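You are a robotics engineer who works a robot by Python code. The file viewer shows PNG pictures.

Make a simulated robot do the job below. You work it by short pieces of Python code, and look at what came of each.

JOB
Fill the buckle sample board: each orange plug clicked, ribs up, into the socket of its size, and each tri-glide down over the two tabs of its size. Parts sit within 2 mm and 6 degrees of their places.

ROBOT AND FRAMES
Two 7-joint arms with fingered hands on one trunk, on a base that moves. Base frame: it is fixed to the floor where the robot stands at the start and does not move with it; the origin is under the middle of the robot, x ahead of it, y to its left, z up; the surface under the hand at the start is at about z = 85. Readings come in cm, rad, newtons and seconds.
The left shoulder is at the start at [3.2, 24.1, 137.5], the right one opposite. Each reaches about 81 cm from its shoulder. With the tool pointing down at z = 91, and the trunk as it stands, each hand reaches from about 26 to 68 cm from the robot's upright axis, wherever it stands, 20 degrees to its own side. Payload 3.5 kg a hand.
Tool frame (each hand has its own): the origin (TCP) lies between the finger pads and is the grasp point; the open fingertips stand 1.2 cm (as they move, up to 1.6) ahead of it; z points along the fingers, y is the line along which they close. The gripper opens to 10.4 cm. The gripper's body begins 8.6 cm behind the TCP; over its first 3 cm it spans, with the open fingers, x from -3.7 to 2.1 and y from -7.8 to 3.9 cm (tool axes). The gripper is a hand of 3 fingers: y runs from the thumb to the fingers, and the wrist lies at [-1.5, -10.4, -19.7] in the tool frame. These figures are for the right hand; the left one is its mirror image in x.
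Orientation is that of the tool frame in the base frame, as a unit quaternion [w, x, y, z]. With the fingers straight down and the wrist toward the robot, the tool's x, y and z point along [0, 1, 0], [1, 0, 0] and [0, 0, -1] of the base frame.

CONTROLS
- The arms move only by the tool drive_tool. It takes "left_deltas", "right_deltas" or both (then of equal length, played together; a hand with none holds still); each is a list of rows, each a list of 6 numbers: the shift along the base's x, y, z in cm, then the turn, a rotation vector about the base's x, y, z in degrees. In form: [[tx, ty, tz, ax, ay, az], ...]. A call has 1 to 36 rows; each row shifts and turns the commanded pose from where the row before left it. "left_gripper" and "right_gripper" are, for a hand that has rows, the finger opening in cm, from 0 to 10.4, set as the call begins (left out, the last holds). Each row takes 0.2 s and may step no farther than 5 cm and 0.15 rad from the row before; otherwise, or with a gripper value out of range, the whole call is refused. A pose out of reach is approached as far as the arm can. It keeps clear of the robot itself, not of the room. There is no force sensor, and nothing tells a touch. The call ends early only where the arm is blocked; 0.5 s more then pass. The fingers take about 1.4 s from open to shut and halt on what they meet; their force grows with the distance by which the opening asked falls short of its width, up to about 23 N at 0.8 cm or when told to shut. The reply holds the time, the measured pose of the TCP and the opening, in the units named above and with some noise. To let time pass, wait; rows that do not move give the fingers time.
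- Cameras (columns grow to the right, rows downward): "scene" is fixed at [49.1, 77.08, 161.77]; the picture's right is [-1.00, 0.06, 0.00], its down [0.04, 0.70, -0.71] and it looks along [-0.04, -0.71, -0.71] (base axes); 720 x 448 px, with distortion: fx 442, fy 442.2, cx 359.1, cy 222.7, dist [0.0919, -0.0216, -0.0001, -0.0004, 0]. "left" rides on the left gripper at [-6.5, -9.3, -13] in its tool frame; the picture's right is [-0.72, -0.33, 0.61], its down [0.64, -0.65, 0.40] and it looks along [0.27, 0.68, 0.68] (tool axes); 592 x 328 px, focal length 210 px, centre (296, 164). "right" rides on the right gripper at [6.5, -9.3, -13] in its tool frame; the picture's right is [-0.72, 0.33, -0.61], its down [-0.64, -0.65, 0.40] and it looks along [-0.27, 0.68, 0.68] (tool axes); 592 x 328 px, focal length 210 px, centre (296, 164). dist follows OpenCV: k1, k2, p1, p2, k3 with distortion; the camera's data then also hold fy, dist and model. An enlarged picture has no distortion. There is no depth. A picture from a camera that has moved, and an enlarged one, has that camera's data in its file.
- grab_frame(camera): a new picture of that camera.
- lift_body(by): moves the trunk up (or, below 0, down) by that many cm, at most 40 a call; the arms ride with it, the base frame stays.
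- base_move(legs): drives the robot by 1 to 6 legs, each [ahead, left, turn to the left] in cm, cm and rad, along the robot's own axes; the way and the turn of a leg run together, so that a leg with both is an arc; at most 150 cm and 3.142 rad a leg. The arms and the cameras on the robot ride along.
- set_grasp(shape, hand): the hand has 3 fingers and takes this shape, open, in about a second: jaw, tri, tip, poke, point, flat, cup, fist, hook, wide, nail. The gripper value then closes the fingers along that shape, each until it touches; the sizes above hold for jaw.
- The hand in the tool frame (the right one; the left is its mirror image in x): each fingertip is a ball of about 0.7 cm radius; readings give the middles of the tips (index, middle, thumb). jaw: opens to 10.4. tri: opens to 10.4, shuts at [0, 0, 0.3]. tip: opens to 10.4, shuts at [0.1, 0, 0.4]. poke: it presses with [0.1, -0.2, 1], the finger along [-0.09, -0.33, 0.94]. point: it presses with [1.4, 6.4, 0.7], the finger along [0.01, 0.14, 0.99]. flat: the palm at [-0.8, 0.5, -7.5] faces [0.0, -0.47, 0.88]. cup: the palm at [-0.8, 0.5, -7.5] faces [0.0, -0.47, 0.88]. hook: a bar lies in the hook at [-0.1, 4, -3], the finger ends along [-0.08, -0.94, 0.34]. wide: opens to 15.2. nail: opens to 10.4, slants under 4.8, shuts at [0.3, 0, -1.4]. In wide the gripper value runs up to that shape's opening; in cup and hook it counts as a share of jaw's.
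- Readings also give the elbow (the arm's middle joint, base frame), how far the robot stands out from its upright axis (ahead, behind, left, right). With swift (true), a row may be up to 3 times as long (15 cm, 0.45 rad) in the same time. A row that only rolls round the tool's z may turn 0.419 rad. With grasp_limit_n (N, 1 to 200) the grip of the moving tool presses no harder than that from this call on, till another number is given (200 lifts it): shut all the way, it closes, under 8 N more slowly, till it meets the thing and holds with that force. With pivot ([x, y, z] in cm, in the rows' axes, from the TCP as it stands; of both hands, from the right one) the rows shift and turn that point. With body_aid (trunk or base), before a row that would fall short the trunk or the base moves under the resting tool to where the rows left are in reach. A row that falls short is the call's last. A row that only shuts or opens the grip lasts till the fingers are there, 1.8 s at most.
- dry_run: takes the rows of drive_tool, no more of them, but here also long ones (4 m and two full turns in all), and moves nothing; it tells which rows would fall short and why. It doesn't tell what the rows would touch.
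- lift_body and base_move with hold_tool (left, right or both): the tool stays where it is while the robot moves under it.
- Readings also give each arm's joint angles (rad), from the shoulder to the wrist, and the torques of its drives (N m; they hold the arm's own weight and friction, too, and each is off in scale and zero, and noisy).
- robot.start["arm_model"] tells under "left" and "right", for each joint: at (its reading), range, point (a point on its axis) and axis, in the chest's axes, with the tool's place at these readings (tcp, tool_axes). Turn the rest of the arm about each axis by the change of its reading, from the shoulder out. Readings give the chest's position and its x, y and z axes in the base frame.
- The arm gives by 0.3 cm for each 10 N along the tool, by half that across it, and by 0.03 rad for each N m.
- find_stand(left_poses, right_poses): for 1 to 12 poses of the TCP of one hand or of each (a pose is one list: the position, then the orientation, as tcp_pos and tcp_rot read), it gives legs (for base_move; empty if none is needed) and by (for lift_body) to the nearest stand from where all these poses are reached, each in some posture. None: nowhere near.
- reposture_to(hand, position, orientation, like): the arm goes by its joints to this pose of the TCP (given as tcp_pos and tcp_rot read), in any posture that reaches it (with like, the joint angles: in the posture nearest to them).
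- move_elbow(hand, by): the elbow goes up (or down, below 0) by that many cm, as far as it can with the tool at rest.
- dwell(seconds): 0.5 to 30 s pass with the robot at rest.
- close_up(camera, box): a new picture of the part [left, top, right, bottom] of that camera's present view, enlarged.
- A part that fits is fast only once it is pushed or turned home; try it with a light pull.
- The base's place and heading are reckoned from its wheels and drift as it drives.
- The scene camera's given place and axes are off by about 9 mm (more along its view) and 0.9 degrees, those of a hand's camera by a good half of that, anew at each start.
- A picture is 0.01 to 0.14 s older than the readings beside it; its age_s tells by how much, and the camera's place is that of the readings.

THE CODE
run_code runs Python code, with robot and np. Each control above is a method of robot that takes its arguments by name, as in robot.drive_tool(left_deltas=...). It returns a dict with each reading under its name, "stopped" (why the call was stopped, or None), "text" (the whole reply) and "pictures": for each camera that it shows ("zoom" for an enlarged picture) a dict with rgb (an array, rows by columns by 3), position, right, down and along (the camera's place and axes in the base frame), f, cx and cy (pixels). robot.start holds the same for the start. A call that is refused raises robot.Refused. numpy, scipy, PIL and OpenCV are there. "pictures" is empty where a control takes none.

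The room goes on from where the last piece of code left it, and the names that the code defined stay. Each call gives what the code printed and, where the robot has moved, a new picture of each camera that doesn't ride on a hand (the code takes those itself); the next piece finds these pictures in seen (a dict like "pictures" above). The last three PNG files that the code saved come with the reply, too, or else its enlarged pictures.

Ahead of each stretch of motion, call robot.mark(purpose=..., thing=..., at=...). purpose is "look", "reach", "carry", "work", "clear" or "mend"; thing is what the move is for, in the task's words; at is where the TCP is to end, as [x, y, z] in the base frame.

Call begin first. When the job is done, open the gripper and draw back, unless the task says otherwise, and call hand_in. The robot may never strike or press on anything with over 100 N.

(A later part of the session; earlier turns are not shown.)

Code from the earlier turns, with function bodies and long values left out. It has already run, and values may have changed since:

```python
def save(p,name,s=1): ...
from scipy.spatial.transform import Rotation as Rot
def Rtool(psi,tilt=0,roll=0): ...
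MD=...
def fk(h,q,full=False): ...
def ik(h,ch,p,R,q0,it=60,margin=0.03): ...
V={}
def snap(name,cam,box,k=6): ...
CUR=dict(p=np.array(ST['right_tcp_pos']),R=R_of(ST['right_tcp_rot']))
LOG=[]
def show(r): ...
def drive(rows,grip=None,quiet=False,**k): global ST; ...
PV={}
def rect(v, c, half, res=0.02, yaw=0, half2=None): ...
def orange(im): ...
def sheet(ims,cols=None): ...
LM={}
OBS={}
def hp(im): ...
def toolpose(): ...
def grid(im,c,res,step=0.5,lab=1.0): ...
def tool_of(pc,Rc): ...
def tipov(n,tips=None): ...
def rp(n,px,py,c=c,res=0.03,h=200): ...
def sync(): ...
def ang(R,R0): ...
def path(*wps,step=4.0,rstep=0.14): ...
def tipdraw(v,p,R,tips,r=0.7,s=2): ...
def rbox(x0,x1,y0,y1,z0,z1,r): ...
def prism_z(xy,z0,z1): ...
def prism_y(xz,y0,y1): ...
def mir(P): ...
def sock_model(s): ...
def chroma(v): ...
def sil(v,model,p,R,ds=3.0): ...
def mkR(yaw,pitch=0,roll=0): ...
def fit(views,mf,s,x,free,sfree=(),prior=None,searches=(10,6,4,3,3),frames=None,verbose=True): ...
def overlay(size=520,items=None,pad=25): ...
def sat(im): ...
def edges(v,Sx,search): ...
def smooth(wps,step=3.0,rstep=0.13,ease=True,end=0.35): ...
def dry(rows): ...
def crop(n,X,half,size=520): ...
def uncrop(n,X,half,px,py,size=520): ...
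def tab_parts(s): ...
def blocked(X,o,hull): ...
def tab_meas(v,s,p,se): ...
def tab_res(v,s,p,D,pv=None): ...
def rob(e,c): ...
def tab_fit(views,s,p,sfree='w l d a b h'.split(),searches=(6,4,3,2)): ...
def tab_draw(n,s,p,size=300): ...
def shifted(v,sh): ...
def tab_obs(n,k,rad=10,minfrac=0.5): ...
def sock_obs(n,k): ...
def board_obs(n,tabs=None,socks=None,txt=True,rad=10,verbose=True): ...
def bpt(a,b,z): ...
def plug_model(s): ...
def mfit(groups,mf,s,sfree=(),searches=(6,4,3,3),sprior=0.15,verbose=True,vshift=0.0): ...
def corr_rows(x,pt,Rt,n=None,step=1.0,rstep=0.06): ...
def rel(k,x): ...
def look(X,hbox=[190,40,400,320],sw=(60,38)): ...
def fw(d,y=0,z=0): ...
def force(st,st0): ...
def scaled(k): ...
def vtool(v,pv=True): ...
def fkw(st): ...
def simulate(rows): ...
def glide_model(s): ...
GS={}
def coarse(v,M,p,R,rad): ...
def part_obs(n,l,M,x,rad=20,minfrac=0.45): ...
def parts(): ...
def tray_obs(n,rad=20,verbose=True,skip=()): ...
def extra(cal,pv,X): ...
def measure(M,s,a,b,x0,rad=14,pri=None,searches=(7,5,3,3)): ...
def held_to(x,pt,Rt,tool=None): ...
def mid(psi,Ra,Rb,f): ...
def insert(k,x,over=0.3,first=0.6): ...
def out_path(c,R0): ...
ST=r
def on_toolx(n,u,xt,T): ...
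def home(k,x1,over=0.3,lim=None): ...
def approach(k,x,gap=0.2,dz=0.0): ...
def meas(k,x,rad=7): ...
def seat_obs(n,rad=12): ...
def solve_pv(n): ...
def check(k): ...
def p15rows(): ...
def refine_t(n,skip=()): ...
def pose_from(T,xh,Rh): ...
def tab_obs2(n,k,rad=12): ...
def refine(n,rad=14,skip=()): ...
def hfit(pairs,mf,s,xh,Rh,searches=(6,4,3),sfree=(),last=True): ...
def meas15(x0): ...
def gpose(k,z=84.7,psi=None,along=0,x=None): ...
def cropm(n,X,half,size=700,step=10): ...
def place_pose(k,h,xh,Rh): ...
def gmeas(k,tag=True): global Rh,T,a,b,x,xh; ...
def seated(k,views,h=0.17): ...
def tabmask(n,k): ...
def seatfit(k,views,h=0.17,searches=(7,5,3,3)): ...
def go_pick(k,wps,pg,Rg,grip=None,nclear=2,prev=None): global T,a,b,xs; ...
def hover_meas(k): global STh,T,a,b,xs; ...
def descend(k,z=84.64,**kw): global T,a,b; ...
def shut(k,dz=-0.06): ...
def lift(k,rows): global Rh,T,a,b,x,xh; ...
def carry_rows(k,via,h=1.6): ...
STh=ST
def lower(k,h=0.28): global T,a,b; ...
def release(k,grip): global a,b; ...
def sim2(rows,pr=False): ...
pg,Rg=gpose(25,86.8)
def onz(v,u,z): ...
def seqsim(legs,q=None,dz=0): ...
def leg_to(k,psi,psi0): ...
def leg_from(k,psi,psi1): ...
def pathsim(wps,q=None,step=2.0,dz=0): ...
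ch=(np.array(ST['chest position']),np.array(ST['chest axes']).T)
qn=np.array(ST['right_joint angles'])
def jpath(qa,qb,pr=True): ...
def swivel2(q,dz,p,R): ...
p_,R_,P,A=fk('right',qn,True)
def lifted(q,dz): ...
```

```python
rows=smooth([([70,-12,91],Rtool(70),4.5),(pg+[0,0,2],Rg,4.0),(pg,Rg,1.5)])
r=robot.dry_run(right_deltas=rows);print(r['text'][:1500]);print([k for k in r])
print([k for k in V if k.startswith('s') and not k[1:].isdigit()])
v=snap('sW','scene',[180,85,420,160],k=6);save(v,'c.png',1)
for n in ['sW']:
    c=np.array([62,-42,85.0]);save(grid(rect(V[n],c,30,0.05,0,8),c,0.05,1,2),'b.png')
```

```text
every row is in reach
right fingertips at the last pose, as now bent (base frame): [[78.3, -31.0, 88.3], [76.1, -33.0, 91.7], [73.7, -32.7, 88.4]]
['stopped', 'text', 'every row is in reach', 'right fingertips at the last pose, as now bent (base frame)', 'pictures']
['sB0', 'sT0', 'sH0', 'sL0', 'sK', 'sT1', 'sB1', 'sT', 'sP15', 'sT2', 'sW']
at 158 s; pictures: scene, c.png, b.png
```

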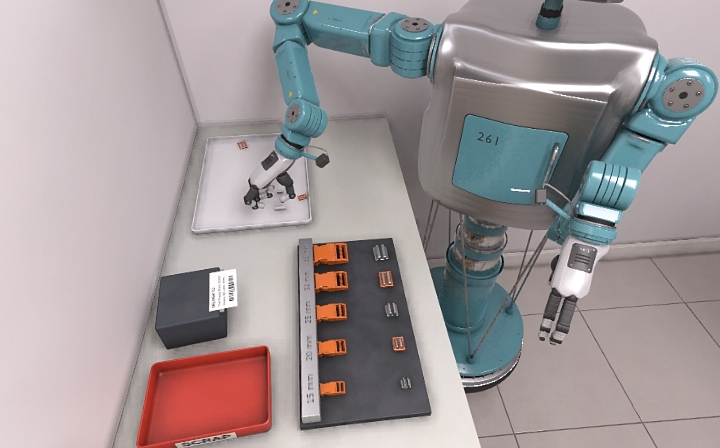

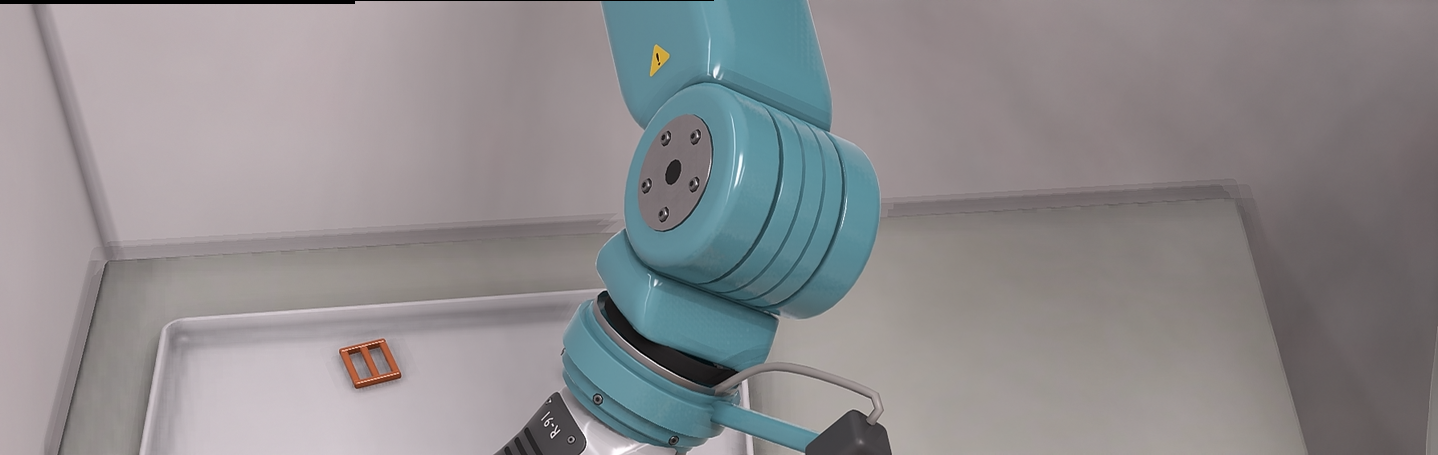

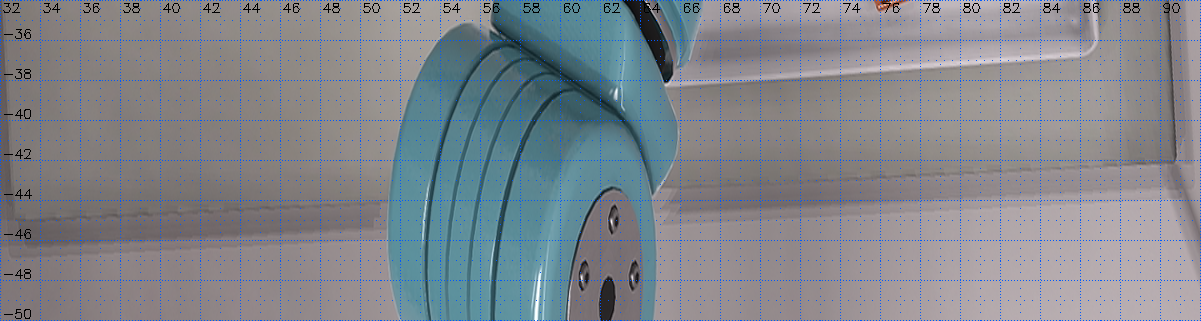

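```python
import time
def wall(x): return -45+(x-33)*0.05
def evalpath(wps,q=None,steps=(1.5,4.0),dz=0):
    out=[]
    for st in steps:
        E,Q,bad=pathsim(wps,q=q,step=st,dz=dz);cl=(E[:,1]-wall(E[:,0])).min();tr=np.abs(np.diff(Q,axis=0)).sum()
        rg=MD['right']['rg'];mg=np.minimum(Q[1:]-rg[:,0],rg[:,1]-Q[1:]).min()
        out.append((cl,bad,tr,mg,E[-1],Q[-1],E[:,2].min()))
    return out
def mkw(z,Rf):
    return [([z[0],z[1],91.3],Rtool(z[2],z[3],z[4])),([z[5],z[6],91],Rtool(z[7],z[8],z[9])),(pg+[0,0,2],Rf),(pg-[0,0,2.1],Rf)]
Rf=Rtool(17)
def cost(z):
    w=mkw(z,Rf);o=evalpath(w);cl=min(a[0] for a in o);P=np.array([CUR['p']]+[a for a,_ in w]);L=np.linalg.norm(np.diff(P,axis=0),axis=1).sum()
    return -min(cl,11.5)*2+5*sum(a[1] for a in o)+0.3*np.mean([a[2] for a in o])+0.15*L+0.02*np.abs(z[[3,4,8,9]]).sum()+10*max(0,0.1-min(a[3] for a in o))
lo=np.array([62,-14,0,-20,-20,66,-26,0,-20,-20]);hi=np.array([79,0,100,20,20,80,-10,80,20,20])
rng=np.random.default_rng(0);t0=time.time();pop=lo+(hi-lo)*rng.random((120,10));cs=np.array([cost(z) for z in pop]);print(time.time()-t0,np.sort(cs)[:8].round(1))
for it in range(8):
    el=pop[np.argsort(cs)[:12]];new=np.clip(el[rng.integers(0,12,50)]+rng.normal(size=(50,10))*(hi-lo)*0.12*(0.8**it),lo,hi);pop=np.vstack([el,new]);cs=np.r_[np.sort(cs)[:12],[cost(z) for z in new]]
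    if time.time()-t0>100: break
for i in np.argsort(cs)[:5]:
    print(cs[i].round(1),pop[i].round(0))
    for o in evalpath(mkw(pop[i],Rf),steps=(0.7,1.5,4.0)): print('    clear',o[0].round(1),o[1],o[2].round(1),o[3].round(2),o[4].round(0),o[5].round(2))
zbest=pop[np.argmin(cs)]
```

```text
7.718280076980591 [-7.5 -5.5 -5.3 -5.1 -4.5 -4.  -3.7 -3.6]
-10.7 [ 76.  -0.  73.  -7. -17.  69. -17.  39.   1.  19.]
    clear 11.2 0 9.9 0.13 [ 56. -31. 129.] [ 0.6   1.98 -2.01  1.58  1.71  0.43  0.59]
    clear 11.2 0 9.9 0.14 [ 56. -31. 129.] [ 0.58  1.98 -2.    1.58  1.72  0.45  0.59]
    clear 11.2 0 10.0 0.16 [ 56. -30. 130.] [ 0.51  1.97 -1.97  1.58  1.74  0.48  0.6 ]
-10.7 [ 78.  -0.  68.  -9. -15.  69. -18.  37.   2.  17.]
    clear 11.4 0 9.8 0.13 [ 55. -32. 129.] [ 0.67  2.   -2.04  1.58  1.69  0.4   0.58]
    clear 11.4 0 9.9 0.14 [ 55. -31. 129.] [ 0.65  1.99 -2.03  1.58  1.7   0.41  0.58]
    clear 11.3 0 9.9 0.17 [ 56. -31. 129.] [ 0.59  1.98 -2.01  1.58  1.71  0.44  0.59]
-10.4 [ 78.  -0.  68. -10. -12.  69. -18.  38.   1.  15.]
    clear 11.1 0 9.9 0.13 [ 55. -31. 129.] [ 0.62  1.99 -2.02  1.58  1.7   0.42  0.58]
    clear 11.1 0 10.0 0.14 [ 56. -31. 129.] [ 0.6   1.98 -2.01  1.58  1.71  0.43  0.59]
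    clear 11.1 0 9.9 0.17 [ 56. -31. 129.] [ 0.57  1.98 -2.    1.58  1.72  0.45  0.59]
-10.4 [ 78.   0.  67. -10. -11.  69. -19.  36.   3.  17.]
    clear 11.2 0 10.4 0.14 [ 56. -30. 130.] [ 0.51  1.97 -1.97  1.58  1.73  0.47  0.6 ]
    clear 11.2 0 10.4 0.14 [ 56. -30. 130.] [ 0.5   1.96 -1.96  1.58  1.74  0.48  0.6 ]
    clear 11.2 0 10.4 0.17 [ 56. -30. 130.] [ 0.48  1.96 -1.96  1.58  1.74  0.49  0.61]
-10.3 [ 77.  -1.  71.  -8. -17.  69. -17.  37.   1.  19.]
    clear 11.0 0 9.6 0.13 [ 54. -32. 129.] [ 0.75  2.01 -2.07  1.58  1.66  0.36  0.56]
    clear 11.0 0 9.6 0.14 [ 55. -32. 129.] [ 0.72  2.01 -2.06  1.58  1.67  0.37  0.57]
    clear 11.0 0 9.6 0.17 [ 55. -31. 129.] [ 0.65  1.99 -2.03  1.58  1.7   0.41  0.58]
at 158 s; pictures: none, as the robot has not moved
```

```python
def cost(z):
    w=mkw(z,Rf);o=evalpath(w);cl=min(a[0] for a in o);P=np.array([CUR['p']]+[a for a,_ in w]);L=np.linalg.norm(np.diff(P,axis=0),axis=1).sum()
    return -min(cl,10)*4+5*sum(a[1] for a in o)+0.5*np.mean([a[2] for a in o])+0.3*L+0.05*np.abs(z[[3,4,8,9]]).sum()+10*max(0,0.1-min(a[3] for a in o))
def opt(cost,lo,hi,init=None,N=100,its=14,seed=1):
    rng=np.random.default_rng(seed);pop=lo+(hi-lo)*rng.random((N,len(lo)))
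    if init is not None: pop=np.vstack([pop,init])
    cs=np.array([cost(z) for z in pop])
    for it in range(its):
        el=pop[np.argsort(cs)[:12]];new=np.clip(el[rng.integers(0,12,50)]+rng.normal(size=(50,len(lo)))*(hi-lo)*0.12*(0.87**it),lo,hi);pop=np.vstack([el,new]);cs=np.r_[np.sort(cs)[:12],[cost(z) for z in new]]
    return pop[np.argsort(cs)],np.sort(cs)
pop,cs=opt(cost,lo,hi,init=pop[np.argsort(cs)[:5]])
for i in range(3):
    print(cs[i].round(1),pop[i].round(0))
    for o in evalpath(mkw(pop[i],Rf),steps=(0.7,1.5,4.0)): print('    clear',o[0].round(1),o[1],o[2].round(1),o[3].round(2),o[4].round(0),o[5].round(2))
w=mkw(pop[0],Rf);pg,_=gpose(25,86.8,psi=17)
rows=smooth([(w[0][0],w[0][1],4.5),(w[1][0],w[1][1],4.5),(pg+[0,0,2],Rf,4.0),(pg,Rf,1.5)],rstep=0.145);dry(rows);sim2(rows,True)
```

```text
-21.5 [ 74.  -1.  50.  -9.   6.  74. -14.  46.  -2.   2.]
    clear 9.4 0 7.7 0.14 [ 53. -35. 129.] [ 0.95  2.07 -2.14  1.58  1.57  0.24  0.55]
    clear 10.1 0 7.8 0.15 [ 53. -34. 129.] [ 0.89  2.05 -2.12  1.58  1.6   0.28  0.55]
    clear 10.1 0 7.9 0.18 [ 54. -33. 129.] [ 0.76  2.02 -2.08  1.58  1.66  0.35  0.56]
-21.4 [ 73.  -0.  48.  -8.   7.  74. -14.  48.  -3.   2.]
    clear 10.1 0 7.9 0.14 [ 53. -34. 129.] [ 0.88  2.05 -2.12  1.58  1.61  0.29  0.55]
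    clear 10.1 0 7.9 0.15 [ 54. -33. 129.] [ 0.81  2.03 -2.1   1.58  1.64  0.33  0.56]
    clear 10.1 0 8.0 0.18 [ 55. -32. 129.] [ 0.72  2.01 -2.06  1.58  1.67  0.38  0.57]
-21.2 [ 72.   0.  46.  -6.  13.  74. -16.  44.  -3.   3.]
    clear 9.9 0 7.6 0.14 [ 53. -34. 129.] [ 0.9   2.05 -2.12  1.58  1.6   0.28  0.55]
    clear 9.9 0 7.7 0.15 [ 54. -33. 129.] [ 0.85  2.04 -2.11  1.58  1.62  0.3   0.55]
    clear 10.0 0 7.7 0.18 [ 54. -33. 129.] [ 0.8   2.03 -2.09  1.58  1.64  0.33  0.56]
13 rows: every row is in reach
[66.5  0.6 91.3] [ 55.8 -32.4 121.3] [ 57.8  -6.6 110.6] [ 1.56  1.89 -1.91  2.31  0.55 -0.97  1.47] True
[69.1  0.2 91.3] [ 54.8 -33.6 121.8] [ 61.1  -9.  110.1] [ 1.53  1.94 -1.9   2.2   0.6  -0.72  1.28] True
[71.6 -0.2 91.3] [ 54.6 -33.8 122.6] [ 64.6 -11.2 109.5] [ 1.46  1.95 -1.85  2.06  0.73 -0.46  1.05] True
[73.6 -1.5 91.3] [ 54.9 -33.2 124.5] [ 67.5 -13.6 109.1] [ 1.26  1.95 -1.74  1.94  0.97 -0.23  0.78] True
[73.8 -5.9 91.2] [ 53.9 -33.7 127.3] [ 67.7 -17.  109.5] [ 1.08  2.02 -1.66  1.93  1.13 -0.14  0.65] True
[ 74.  -10.2  91.1] [ 53.9 -32.1 131.3] [ 67.9 -20.5 110. ] [ 0.77  2.08 -1.56  1.91  1.28  0.04  0.58] True
[ 74.3 -14.5  91. ] [ 54.2 -30.1 133.8] [ 68.1 -23.8 110.3] [ 0.54  2.13 -1.54  1.87  1.24  0.21  0.68] True
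[ 74.7 -18.3  90.5] [ 53.3 -31.4 133.6] [ 67.6 -26.7 109.9] [ 0.62  2.15 -1.66  1.85  1.31  0.21  0.64] True
[ 75.1 -22.1  90. ] [ 52.7 -32.3 133.3] [ 67.2 -29.5 109.6] [ 0.68  2.16 -1.76  1.81  1.38  0.22  0.62] True
[ 75.6 -25.9  89.6] [ 52.4 -32.8 133.1] [ 66.9 -32.3 109.2] [ 0.7   2.16 -1.85  1.76  1.43  0.24  0.63] True
[ 76.  -29.7  89.1] [ 52.3 -33.  132.7] [ 66.7 -34.9 108.8] [ 0.72  2.15 -1.93  1.7   1.47  0.27  0.67] True
[ 76.3 -32.   88.2] [ 52.6 -33.2 131.9] [ 66.7 -36.5 108. ] [ 0.74  2.13 -1.99  1.64  1.51  0.29  0.68] True
[ 76.3 -32.   86.8] [ 53.  -33.3 130.7] [ 66.7 -36.5 106.5] [ 0.78  2.09 -2.04  1.62  1.56  0.29  0.63] True
13 elbow end [ 53.  -33.3 130.7] min y -33.8 max x 55.8 [ 0.78  2.09 -2.04  1.62  1.56  0.29  0.63] True
at 158 s; pictures: scene
```

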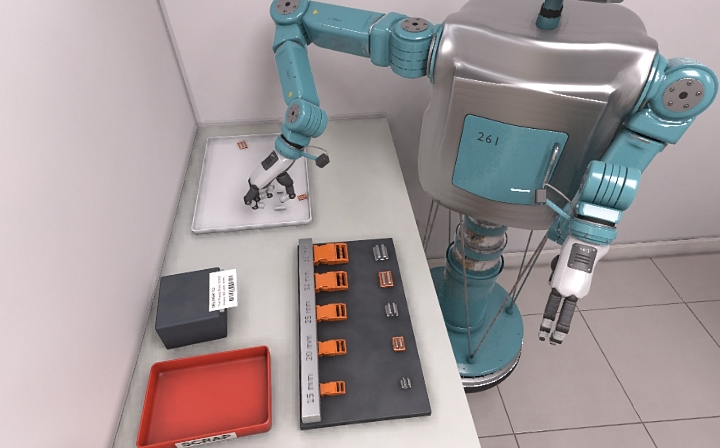

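```python
w=mkw(pop[1],Rf)
rows=smooth([(w[0][0],w[0][1],4.5),(w[1][0],w[1][1],4.5),(pg+[0,0,2],Rf,4.0),(pg,Rf,1.5)],rstep=0.145)
def clear_of(rows):
    p,R=CUR['p'].copy(),CUR['R'].copy();wp=[]
    for r in rows: p=p+r[:3];R=Rot.from_rotvec(np.radians(r[3:])).as_matrix()@R;wp.append((p,R))
    o=evalpath(wp,steps=(1.0,5.0));print([(round(a[0],1),a[1],a[4].round(0).tolist()) for a in o]);return min(a[0] for a in o)
if dry(rows) and clear_of(rows)>9:
    drive(rows[:7])
    ch=(np.array(ST['chest position']),np.array(ST['chest axes']).T)
    if clear_of(rows[7:])>8.3:
        drive(rows[7:]);hover_meas(25);print(pg)
```

```text
13 rows: every row is in reach
[(np.float64(10.1), 0, [53.0, -34.0, 131.0]), (np.float64(10.2), 0, [54.0, -32.0, 131.0])]
t 159.6 stopped None tcp [74.1, -14.98, 90.7] cmd [ 74.06 -14.79  90.88] rot err [ 0.06 -0.34 -0.14]
 open 3.46 nail [[0.19, 2.48, -1.39], [-0.86, -0.45, -4.77], [0.15, -2.47, -1.57]] q [1.326, 2.197, -1.868, 1.868, 1.873, -0.255, -0.265] elbow [49.36, -37.99, 125.96] chest [9.38, -5.15, 121.64]
 tau [-1.71, 5.99, 4.97, -0.55, 0.03, 0.38, 0.13]
[(np.float64(4.9), 0, [47.0, -39.0, 126.0]), (np.float64(4.9), 0, [47.0, -39.0, 126.0])]
at 160 s; pictures: scene
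```

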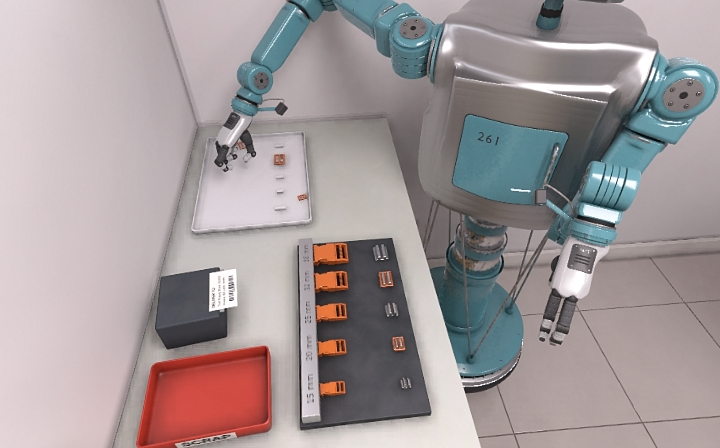

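```python
qn=np.array(ST['right_joint angles']);rest=rows[7:]
for dzs in (2,4,6,8,10):
    q,e=swivel2(qn,dzs,CUR['p'],CUR['R']);o=evalpath([(pg+[0,0,2],Rf),(pg-[0,0,2.1],Rf)],q=q,steps=(1,4))
    print(dzs,e.round(1),q.round(2),[(round(a[0],1),a[4].round(0).tolist(),a[5].round(2).tolist()) for a in o])
print(robot.move_elbow.__doc__)
```

```text
2 [ 50.3 -36.7 128.2] [ 1.17  2.17 -1.81  1.87  2.14 -0.17 -0.46] [(np.float64(5.4), [48.0, -39.0, 125.0], [1.34, 2.22, -2.2, 1.58, 2.24, -0.04, -0.37]), (np.float64(5.4), [48.0, -39.0, 125.0], [1.34, 2.22, -2.2, 1.58, 2.24, -0.04, -0.37])]
4 [ 51.5 -35.1 130.1] [ 0.99  2.15 -1.75  1.87  2.83 -0.1  -1.09] [(np.float64(5.7), [49.0, -38.0, 126.0], [1.31, 2.2, -2.2, 1.58, 2.83, -0.03, -0.93]), (np.float64(5.7), [49.0, -38.0, 126.0], [1.31, 2.2, -2.2, 1.58, 2.83, -0.03, -0.94])]
6 [ 51.5 -35.1 130.1] [ 0.99  2.15 -1.75  1.87  2.83 -0.1  -1.09] [(np.float64(5.7), [49.0, -38.0, 126.0], [1.31, 2.2, -2.2, 1.58, 2.83, -0.03, -0.93]), (np.float64(5.7), [49.0, -38.0, 126.0], [1.31, 2.2, -2.2, 1.58, 2.83, -0.03, -0.94])]
8 [ 51.5 -35.1 130.1] [ 0.99  2.15 -1.75  1.87  2.83 -0.1  -1.09] [(np.float64(5.7), [49.0, -38.0, 126.0], [1.31, 2.2, -2.2, 1.58, 2.83, -0.03, -0.93]), (np.float64(5.7), [49.0, -38.0, 126.0], [1.31, 2.2, -2.2, 1.58, 2.83, -0.03, -0.94])]
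10 [ 51.5 -35.1 130.1] [ 0.99  2.15 -1.75  1.87  2.83 -0.1  -1.09] [(np.float64(5.7), [49.0, -38.0, 126.0], [1.31, 2.2, -2.2, 1.58, 2.83, -0.03, -0.93]), (np.float64(5.7), [49.0, -38.0, 126.0], [1.31, 2.2, -2.2, 1.58, 2.83, -0.03, -0.94])]
None
at 160 s; pictures: none, as the robot has not moved
```

```python
for tz in (91,):
  for seed in ([0.55,2.05,-2.0,1.6,1.7,0.45,0.6],[0.3,2.05,-1.85,1.6,1.7,0.6,0.7]):
    tgt=[pg[0],pg[1]+0.5,tz];qt,ok=ik('right',ch,tgt,Rf,seed);print(tgt,qt.round(2),ok);jpath(qn,qt)
```

```text
[np.float64(76.26132210349364), np.float64(-31.51982523535149), 91] [ 0.49  2.16 -1.87  1.7   1.54  0.38  0.76] True
[ 74.  -14.9  90.8] z [ 0.01  0.06 -1.  ] psi 46 elbow [ 49.3 -38.  126.1] wrist [ 67.7 -24.7 109.9]
[ 74.7 -17.4  90.1] z [ 0.01  0.04 -1.  ] psi 41 elbow [ 49.6 -37.4 127.6] wrist [ 67.6 -26.1 109.4]
[ 75.3 -19.9  89.6] z [ 0.01  0.02 -1.  ] psi 36 elbow [ 50.  -36.7 129. ] wrist [ 67.5 -27.5 109.1]
[ 75.7 -22.3  89.4] z [ 0.01  0.   -1.  ] psi 31 elbow [ 50.5 -35.9 130.2] wrist [ 67.3 -29.  109. ]
[ 76.1 -24.5  89.4] z [ 0.02 -0.01 -1.  ] psi 27 elbow [ 51.  -35.  131.4] wrist [ 67.2 -30.5 109. ]
[ 76.3 -26.6  89.6] z [ 0.02 -0.01 -1.  ] psi 24 elbow [ 51.5 -34.  132.4] wrist [ 67.  -31.9 109.2]
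[ 76.4 -28.4  90. ] z [ 0.02 -0.01 -1.  ] psi 21 elbow [ 52.1 -32.8 133.3] wrist [ 66.9 -33.4 109.6]
[ 76.4 -30.1  90.4] z [ 0.01 -0.01 -1.  ] psi 19 elbow [ 52.7 -31.7 134.1] wrist [ 66.8 -34.7 110.1]
[ 76.2 -31.5  91. ] z [-0. -0. -1.] psi 17 elbow [ 53.4 -30.4 134.7] wrist [ 66.7 -36.  110.7]
[np.float64(76.26132210349364), np.float64(-31.51982523535149), 91] [ 0.26  2.13 -1.8   1.7   1.65  0.52  0.77] True
[ 74.  -14.9  90.8] z [ 0.01  0.06 -1.  ] psi 46 elbow [ 49.3 -38.  126.1] wrist [ 67.7 -24.7 109.9]
[ 74.8 -17.6  90.1] z [ 0.01  0.03 -1.  ] psi 40 elbow [ 49.8 -37.2 128. ] wrist [ 67.6 -26.1 109.5]
[ 75.4 -20.2  89.6] z [ 0.01  0.01 -1.  ] psi 35 elbow [ 50.4 -36.2 129.6] wrist [ 67.5 -27.6 109.2]
[ 75.9 -22.6  89.4] z [ 0.02 -0.01 -1.  ] psi 31 elbow [ 51.1 -35.  131.1] wrist [ 67.3 -29.1 109. ]
[ 76.2 -24.8  89.4] z [ 0.02 -0.02 -1.  ] psi 27 elbow [ 51.9 -33.6 132.3] wrist [ 67.2 -30.5 109.1]
[ 76.5 -26.9  89.7] z [ 0.02 -0.02 -1.  ] psi 24 elbow [ 52.7 -32.2 133.3] wrist [ 67.  -32.  109.3]
[ 76.6 -28.6  90. ] z [ 0.02 -0.02 -1.  ] psi 21 elbow [ 53.6 -30.6 134.1] wrist [ 66.9 -33.4 109.6]
[ 76.5 -30.2  90.5] z [ 0.02 -0.01 -1.  ] psi 19 elbow [ 54.5 -29.  134.6] wrist [ 66.8 -34.7 110.1]
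[ 76.3 -31.5  91. ] z [ 0. -0. -1.] psi 17 elbow [ 55.4 -27.4 134.8] wrist [ 66.7 -36.  110.7]
at 160 s; pictures: none, as the robot has not moved
```

```python
def quat(R):
    q=Rot.from_matrix(R).as_quat();return [float(q[3]),float(q[0]),float(q[1]),float(q[2])]
def repost(p,R,like):
    global ST,ch
    r=robot.reposture_to(hand='right',position=[float(a) for a in p],orientation=quat(R),like=[float(a) for a in like]);ST=r;CUR['p'],CUR['R']=np.array(p,float),R.copy()
    LOG.append(({a:b for a,b in r.items() if a!='pictures'},CUR['p'].copy(),CUR['R'].copy()));show(r);ch=(np.array(ST['chest position']),np.array(ST['chest axes']).T)
    if r['stopped']: print(r['text'])
tgt=[pg[0],pg[1]+0.4,90.0];qt,ok=ik('right',ch,tgt,Rf,[0.3,2.05,-1.85,1.6,1.7,0.6,0.7]);print(qt,ok,jpath(qn,qt,False)[:,2].min())
repost(tgt,Rf,qt)
rows=smooth([(pg+[0,0,1.3],Rf,2.0),(pg,Rf,1.4)])
if clear_of(rows)>9 and dry(rows):
    drive(rows);hover_meas(25);print(pg)
```

```text
[ 0.27  2.1  -1.81  1.68  1.67  0.53  0.74] True 88.98559403451284
t 161.9 stopped None tcp [76.19, -31.62, 90.02] cmd [ 76.26 -31.62  90.  ] rot err [-0.18  0.14  0.15]
 open 3.46 nail [[0.19, 2.48, -1.39], [-0.86, -0.45, -4.77], [0.15, -2.47, -1.57]] q [0.278, 2.108, -1.805, 1.689, 1.676, 0.511, 0.726] elbow [55.23, -27.96, 134.29] chest [9.38, -5.18, 121.7]
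 tau [0.0, 16.1, -0.66, -2.84, 0.29, 0.41, 0.05]
[(np.float64(15.6), 0, [57.0, -28.0, 131.0]), (np.float64(15.6), 0, [57.0, -28.0, 131.0])]
2 rows: every row is in reach
t 162.6 stopped None tcp [76.19, -31.97, 86.85] cmd [ 76.26 -32.02  86.8 ] rot err [-0.25  0.04  0.15]
 open 3.46 nail [[0.19, 2.48, -1.39], [-0.86, -0.45, -4.77], [0.15, -2.47, -1.57]] q [0.304, 2.018, -1.838, 1.639, 1.751, 0.529, 0.649] elbow [56.55, -28.17, 131.65] chest [9.38, -5.2, 121.7]
 tau [-0.03, 15.47, -0.69, -3.13, 0.29, 0.45, 0.05]
r85 res {'gA': [-4.5, -9.4]} PV [0.01 0.05 0.  ]
['s85', 'r85'] [ 76.182 -31.999  85.378  21.082   0.      0.   ] sd [0.01  0.005 0.014 0.181]
[('s85', 109, 0.16, [0.1, -0.1, 0.1]), ('r85', 329, 0.35, [2.3, -0.0, 0.0])]
tool [ 76.22 -31.82  86.91] LM [ 76.16 -31.85  85.46]
[ 76.26 -32.02  86.8 ]
at 163 s; pictures: scene, b.png
```

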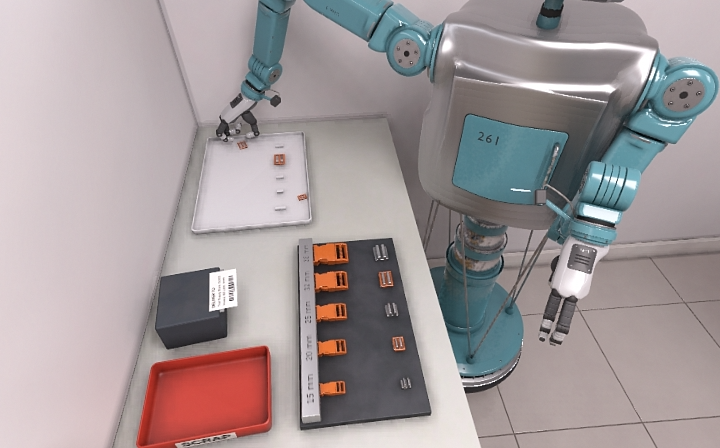

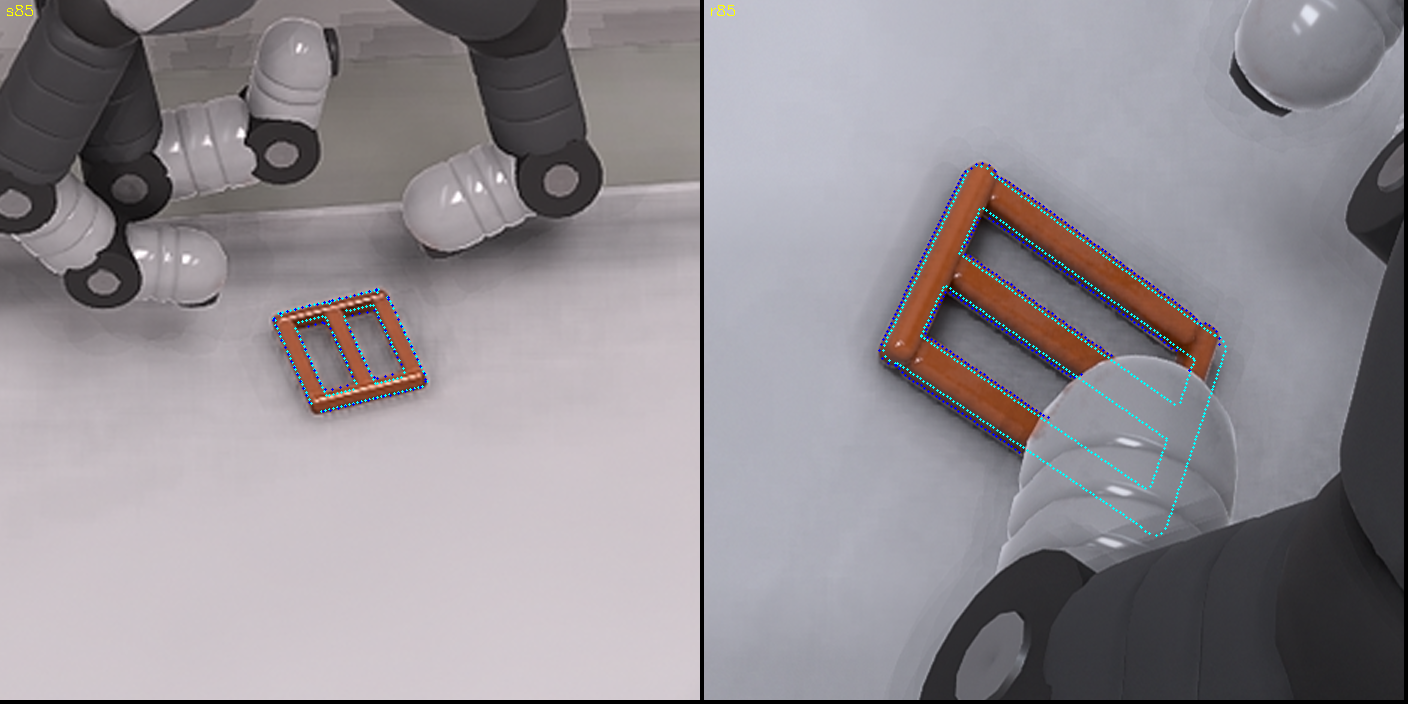

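```python
PV.pop('r85',None);OBS.pop(('r85','gA'),None)
s=dict(GS[25]);s.update(L=3.2,t=0.37,rw=0.28,bw=0.35,cw=0.35)
xs,s=mfit([[['s85','r85'],np.r_[76.17,-31.93,85.44,21.1,0,0],[0,1,2,3],{2:0.1}]],glide_model,s,sfree=['L','W','t','rw','bw','cw'],searches=(8,6,4,3,3),vshift=0.2,sprior=0.06)
save(sheet(overlay(700,pad=50)),'b.png');GS[25]=s;T=vtool(V['r85']);print(T[0])
print({k:{a:round(float(b),2) for a,b in GS[k].items()} for k in GS})
```

```text
['s85', 'r85'] [ 76.162 -31.985  85.342  21.082   0.      0.   ] sd [0.012 0.007 0.016 0.182]
{'L': 3.204, 'W': 2.324, 't': 0.408, 'rw': 0.288, 'bw': 0.36, 'cw': 0.347}
[('s85', 104, 0.26, [-0.2, -0.3, -0.2]), ('r85', 338, 0.17, [0.5, -0.1, 0.0])]
[ 76.21 -31.87  86.91]
{38: {'L': 4.54, 'W': 2.97, 't': 0.37, 'rw': 0.34, 'bw': 0.47, 'cw': 0.48, 'e': 0.02}, 32: {'L': 3.87, 'W': 2.67, 't': 0.39, 'rw': 0.27, 'bw': 0.46, 'cw': 0.45, 'e': -0.0}, 25: {'L': 3.2, 'W': 2.32, 't': 0.41, 'rw': 0.29, 'bw': 0.36, 'cw': 0.35, 'e': 0.02}, 20: {'L': 2.65, 'W': 2.01, 't': 0.37, 'rw': 0.27, 'bw': 0.29, 'cw': 0.26, 'e': 0.01}, 15: {'L': 2.17, 'W': 1.7, 't': 0.29, 'rw': 0.27, 'bw': 0.26, 'cw': 0.25, 'e': 0.02}}
at 163 s; pictures: b.png
```

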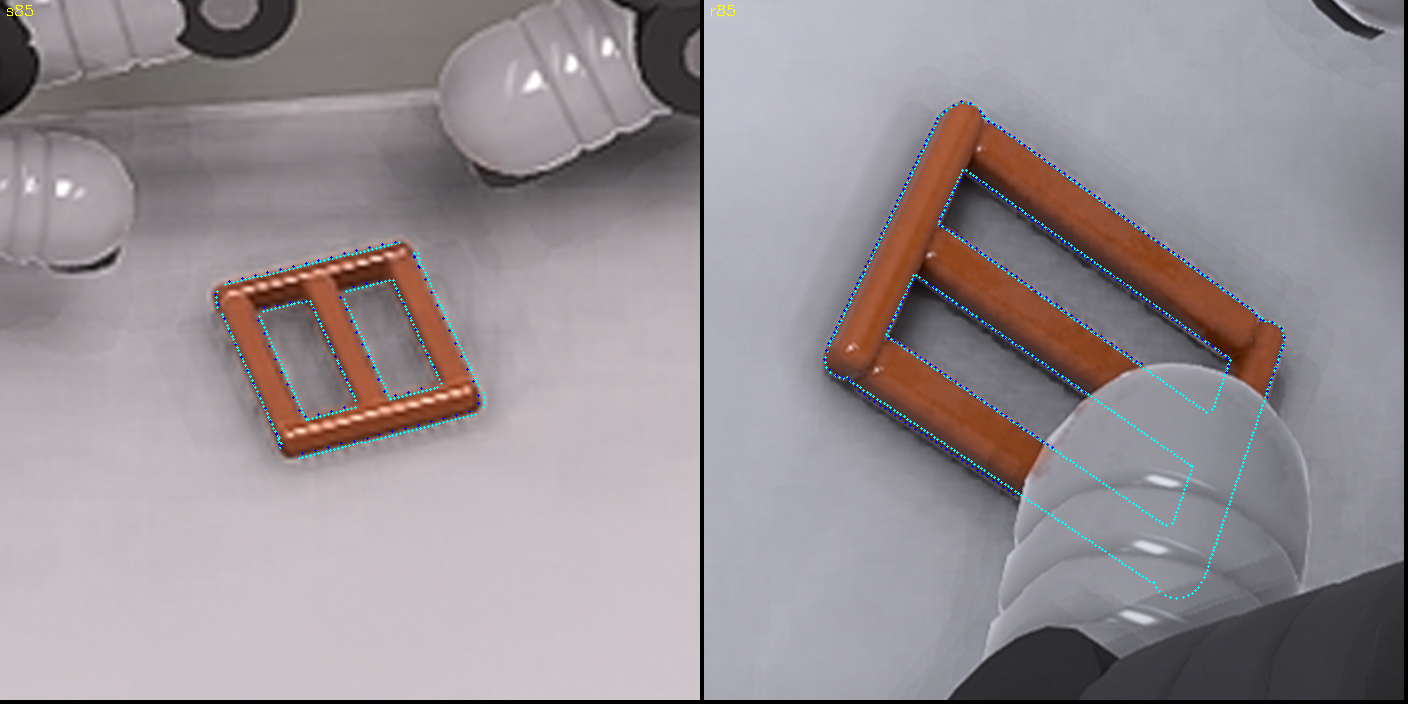

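```python
a,b='r85','s85';descend(25,z=84.56,psi=19.5)
```

```text
[ 0.06 -0.27 -2.35] [0.34 0.07 2.34]
t 163.5 stopped None tcp [76.28, -32.12, 84.6] cmd [ 76.33 -32.29  84.45] rot err [-0.15 -0.21 -0.05]
 open 3.46 nail [[0.19, 2.48, -1.39], [-0.86, -0.45, -4.77], [0.07, -2.49, -1.5]] q [0.314, 1.93, -1.885, 1.555, 1.723, 0.586, 0.667] elbow [57.47, -28.68, 129.19] chest [9.32, -5.19, 121.71]
 tau [-0.59, 13.92, -0.81, -2.19, -0.09, 0.01, 0.09]
r86 res {'gA': [-0.0, 0.4]} PV [-0.05 -0.08 -0.03]
[ 76.3  -32.23  84.6 ] [ 76.27 -32.15  84.56] [ 0.24 -0.09 -0.1 ] [-1.66  0.12 -2.54]
at 164 s; pictures: scene, b.png
```

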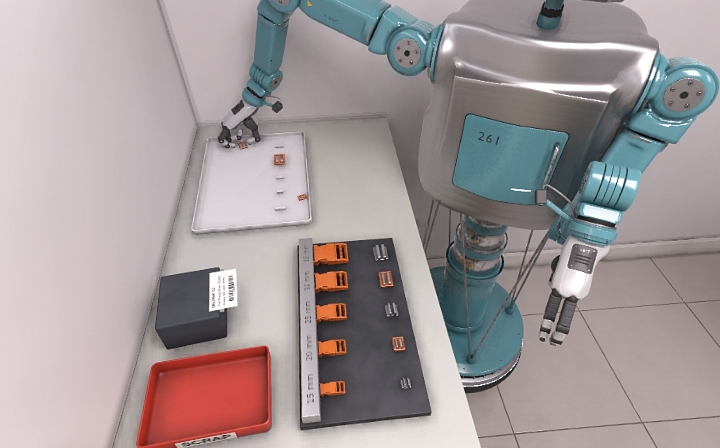

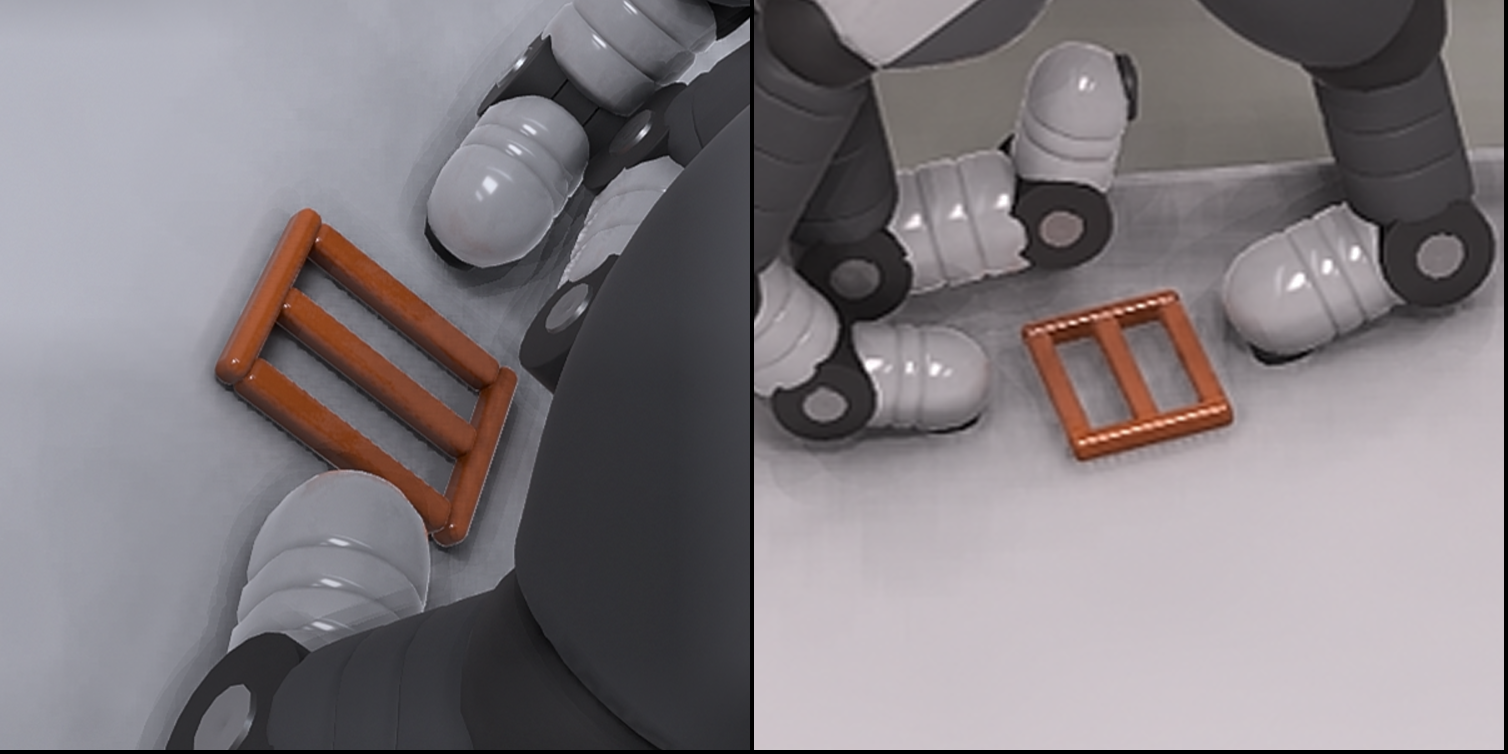

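```python
shut(25,dz=0)
```

```text
t 164.2 stopped None tcp [76.32, -32.11, 84.59] cmd [ 76.33 -32.29  84.45] rot err [-0.05 -0.27 -0.05]
 open 2.53 nail [[0.19, 1.75, -1.39], [-0.86, -0.45, -4.77], [0.16, -2.01, -1.53]] q [0.314, 1.93, -1.883, 1.555, 1.723, 0.586, 0.668] elbow [57.47, -28.68, 129.19] chest [9.33, -5.19, 121.7]
 tau [-0.77, 13.92, -0.97, -1.98, -0.05, -0.09, 0.05]
r87 res None PV [0. 0. 0.]
[ 76.39 -32.13  84.63]
at 164 s; pictures: scene, b.png
```

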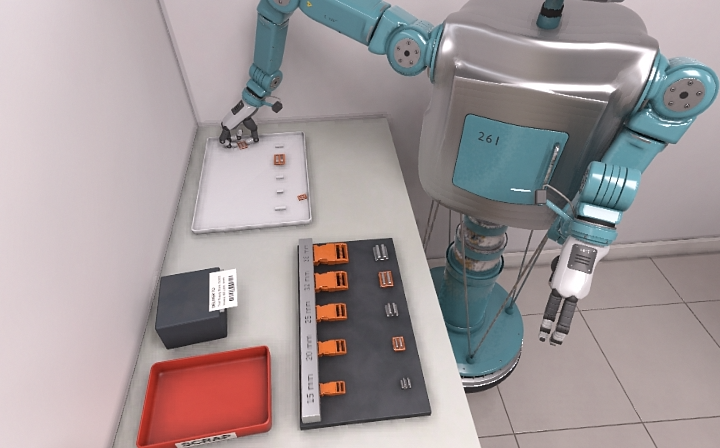

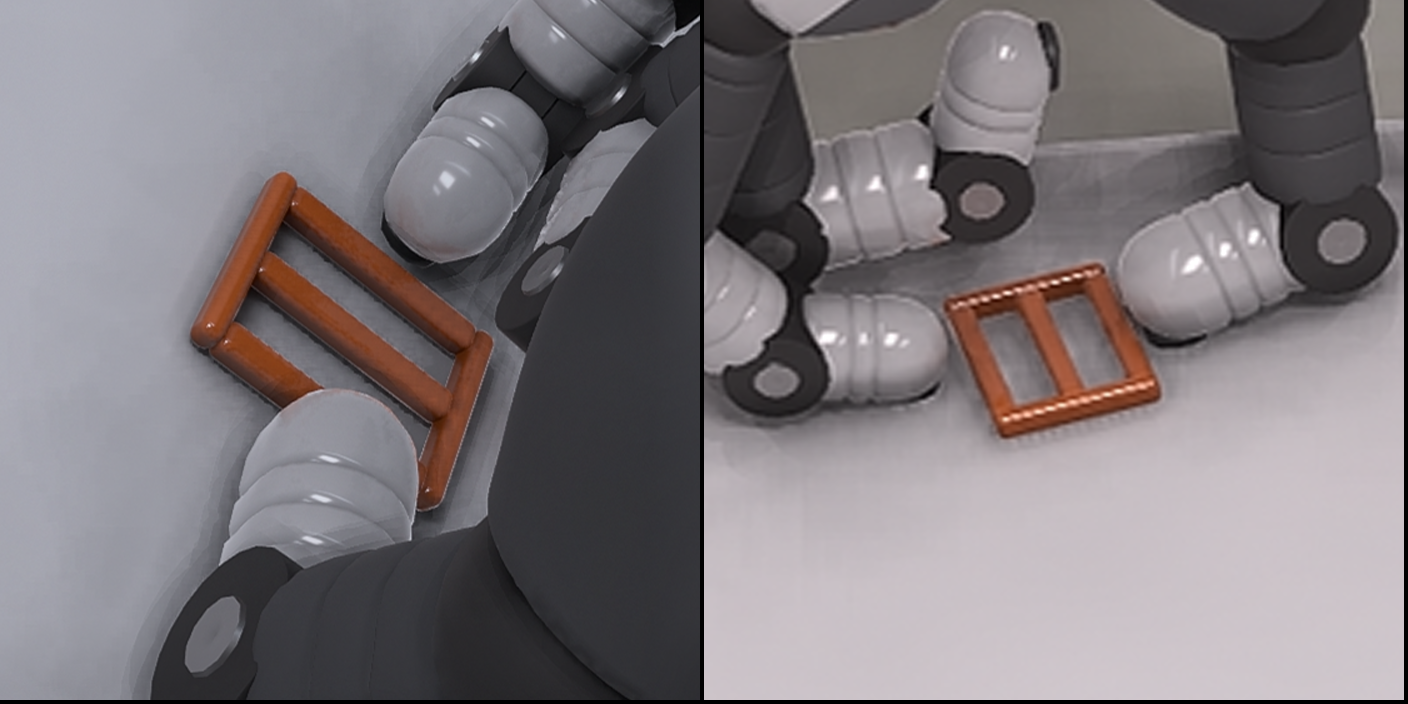

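```python
r=robot.grab_frame(camera='right');print({k:r[k] for k in r if k in('t','right_opening','right_fingertips')})
a0,b0=look(LM['gA'],hbox=[190,40,400,320]);save(sheet([crop(a0,LM['gA'],280,700),crop(b0,LM['gA'],100,700)]),'b.png');print(ST['text'][:600])
```

```text
{}
t: 164.2
left_tcp_pos: [13.27, 35.4, 97.24]
left_tcp_rot: [0.0, 0.218, 0.976, 0.0]
left_opening: 10.34
left_shape: jaw
left_fingertips: [[-0.51, 5.79, 0.29], [1.09, 5.97, 0.44], [-0.01, -5.92, 0.19]]
left_joint angles: [0.391, -0.18, -0.269, 2.349, -0.288, -2.007, 0.066]
left_joint torques: [7.99, -3.23, -0.65, 3.33, 0.05, 0.62, -0.02]
left_elbow: [-1.1, 13.85, 93.53]
right_tcp_pos: [76.32, -32.11, 84.59]
right_tcp_rot: [0.0, 0.579, 0.816, 0.003]
right_opening: 2.53
right_shape: nail
right_fingertips: [[0.19, 1.75, -1.39], [-0.86, -0.45, -4.77], [0.16, -2.01, -1.53]]
right_joint angles: [0.314
at 164 s; pictures: b.png
```

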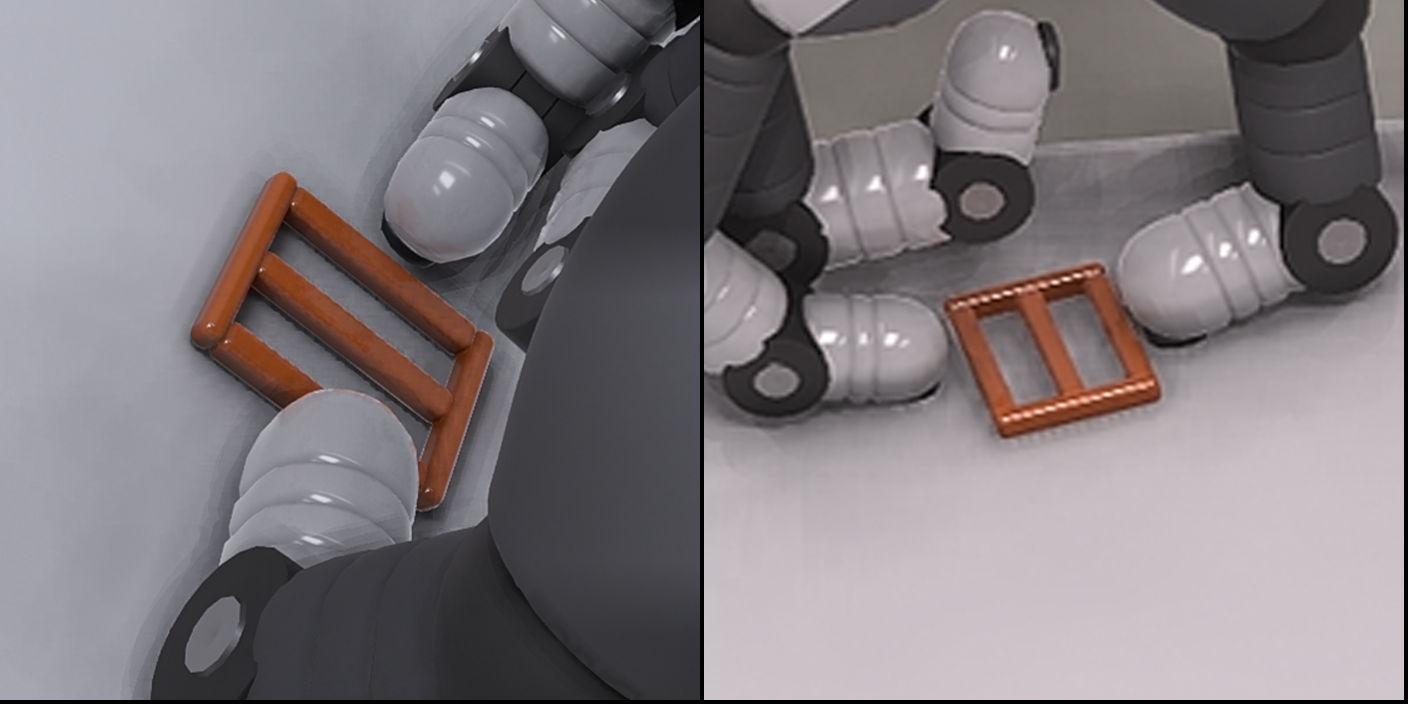

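```python
drive([[0,0,0.1,0,0,0],[0]*6,[0]*6,[0]*6],grip=0,grasp_limit_n=5);print(force(ST,STh))
a0,b0=look(LM['gA'],hbox=[190,40,400,320]);save(sheet([crop(a0,LM['gA'],280,700),crop(b0,LM['gA'],100,700)]),'b.png');print(vtool(V[a0])[0])
```

```text
t 165.3 stopped None tcp [76.32, -32.15, 84.65] cmd [ 76.33 -32.29  84.55] rot err [ 0.01 -0.18 -0.05]
 open 1.86 nail [[0.32, 1.56, -1.45], [-0.89, -0.43, -5.47], [0.15, -1.89, -1.45]] q [0.314, 1.932, -1.885, 1.555, 1.719, 0.588, 0.672] elbow [57.47, -28.68, 129.19] chest [9.34, -5.18, 121.7]
 tau [-1.07, 15.0, -1.26, -2.24, 0.1, -0.06, 0.02]
[-2.18 -0.93 -0.66]
[ 76.39 -32.17  84.68]
at 165 s; pictures: scene, b.png
```

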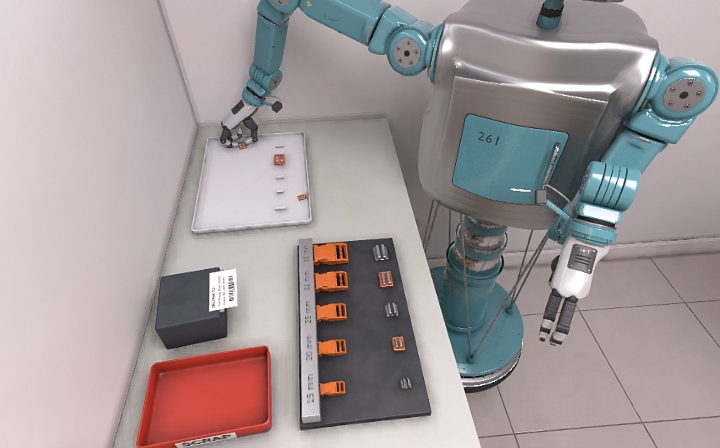

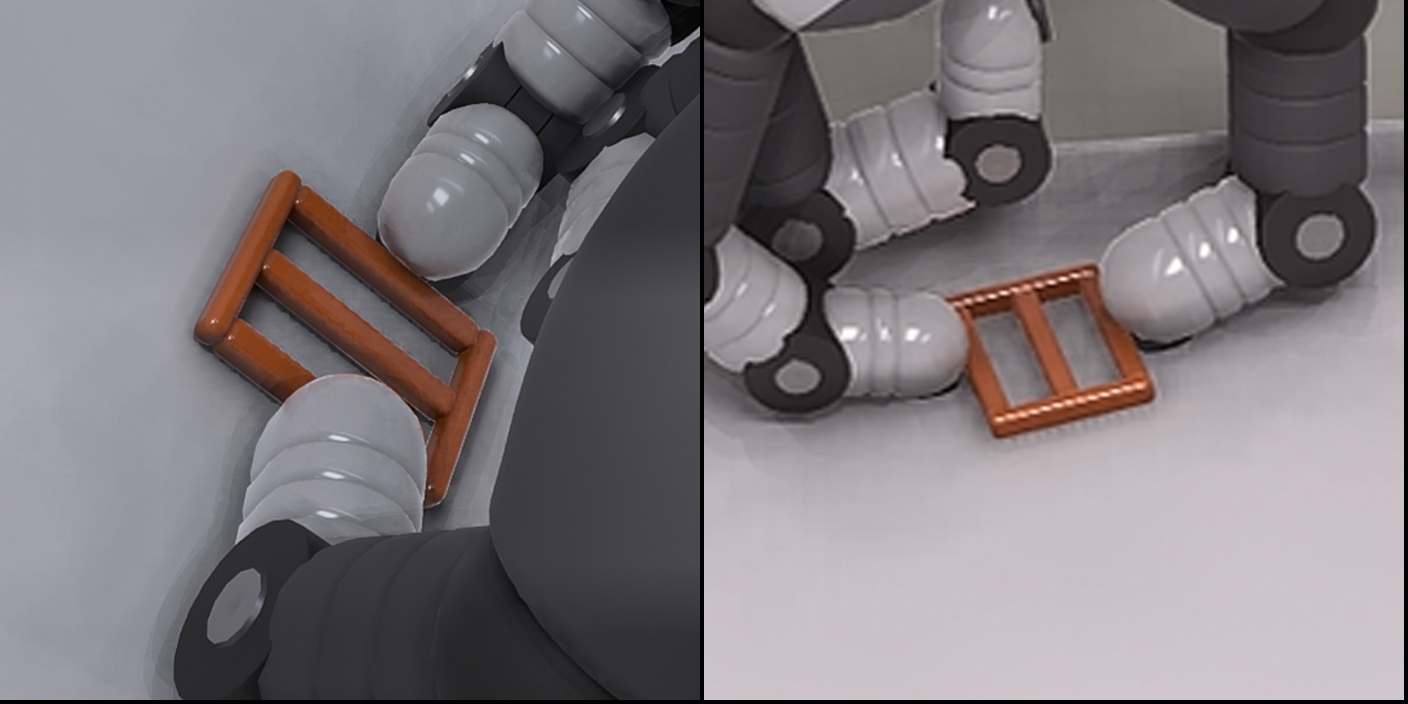

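```python
lift(25,[[0,0,0.8,0,0,0]]*2)
```

```text
t 166.2 stopped None tcp [76.3, -32.31, 86.08] cmd [ 76.33 -32.29  86.15] rot err [-0.08 -0.12 -0.05]
 open 1.74 nail [[0.27, 1.65, -1.24], [-0.9, -0.25, -5.73], [0.15, -1.89, -1.45]] q [0.304, 1.976, -1.874, 1.583, 1.689, 0.583, 0.696] elbow [57.04, -28.16, 130.27] chest [9.38, -5.2, 121.7]
 tau [-0.99, 16.12, -0.81, -3.15, 0.13, 0.39, 0.12]
r90 res None PV [0. 0. 0.]
['s90', 'r90'] [ 76.171 -32.087  86.636  20.939   0.31   -7.996] sd [0.012 0.005 0.014 0.233 0.253 0.313]
[('s90', 113, 0.41, [-0.2, 0.2, 0.2]), ('r90', 451, 0.37, [0.4, 0.1, -0.0])]
[ 76.29 -32.37  86.11] [ 0.31 -0.02 -0.53]
at 166 s; pictures: scene, b.png
```

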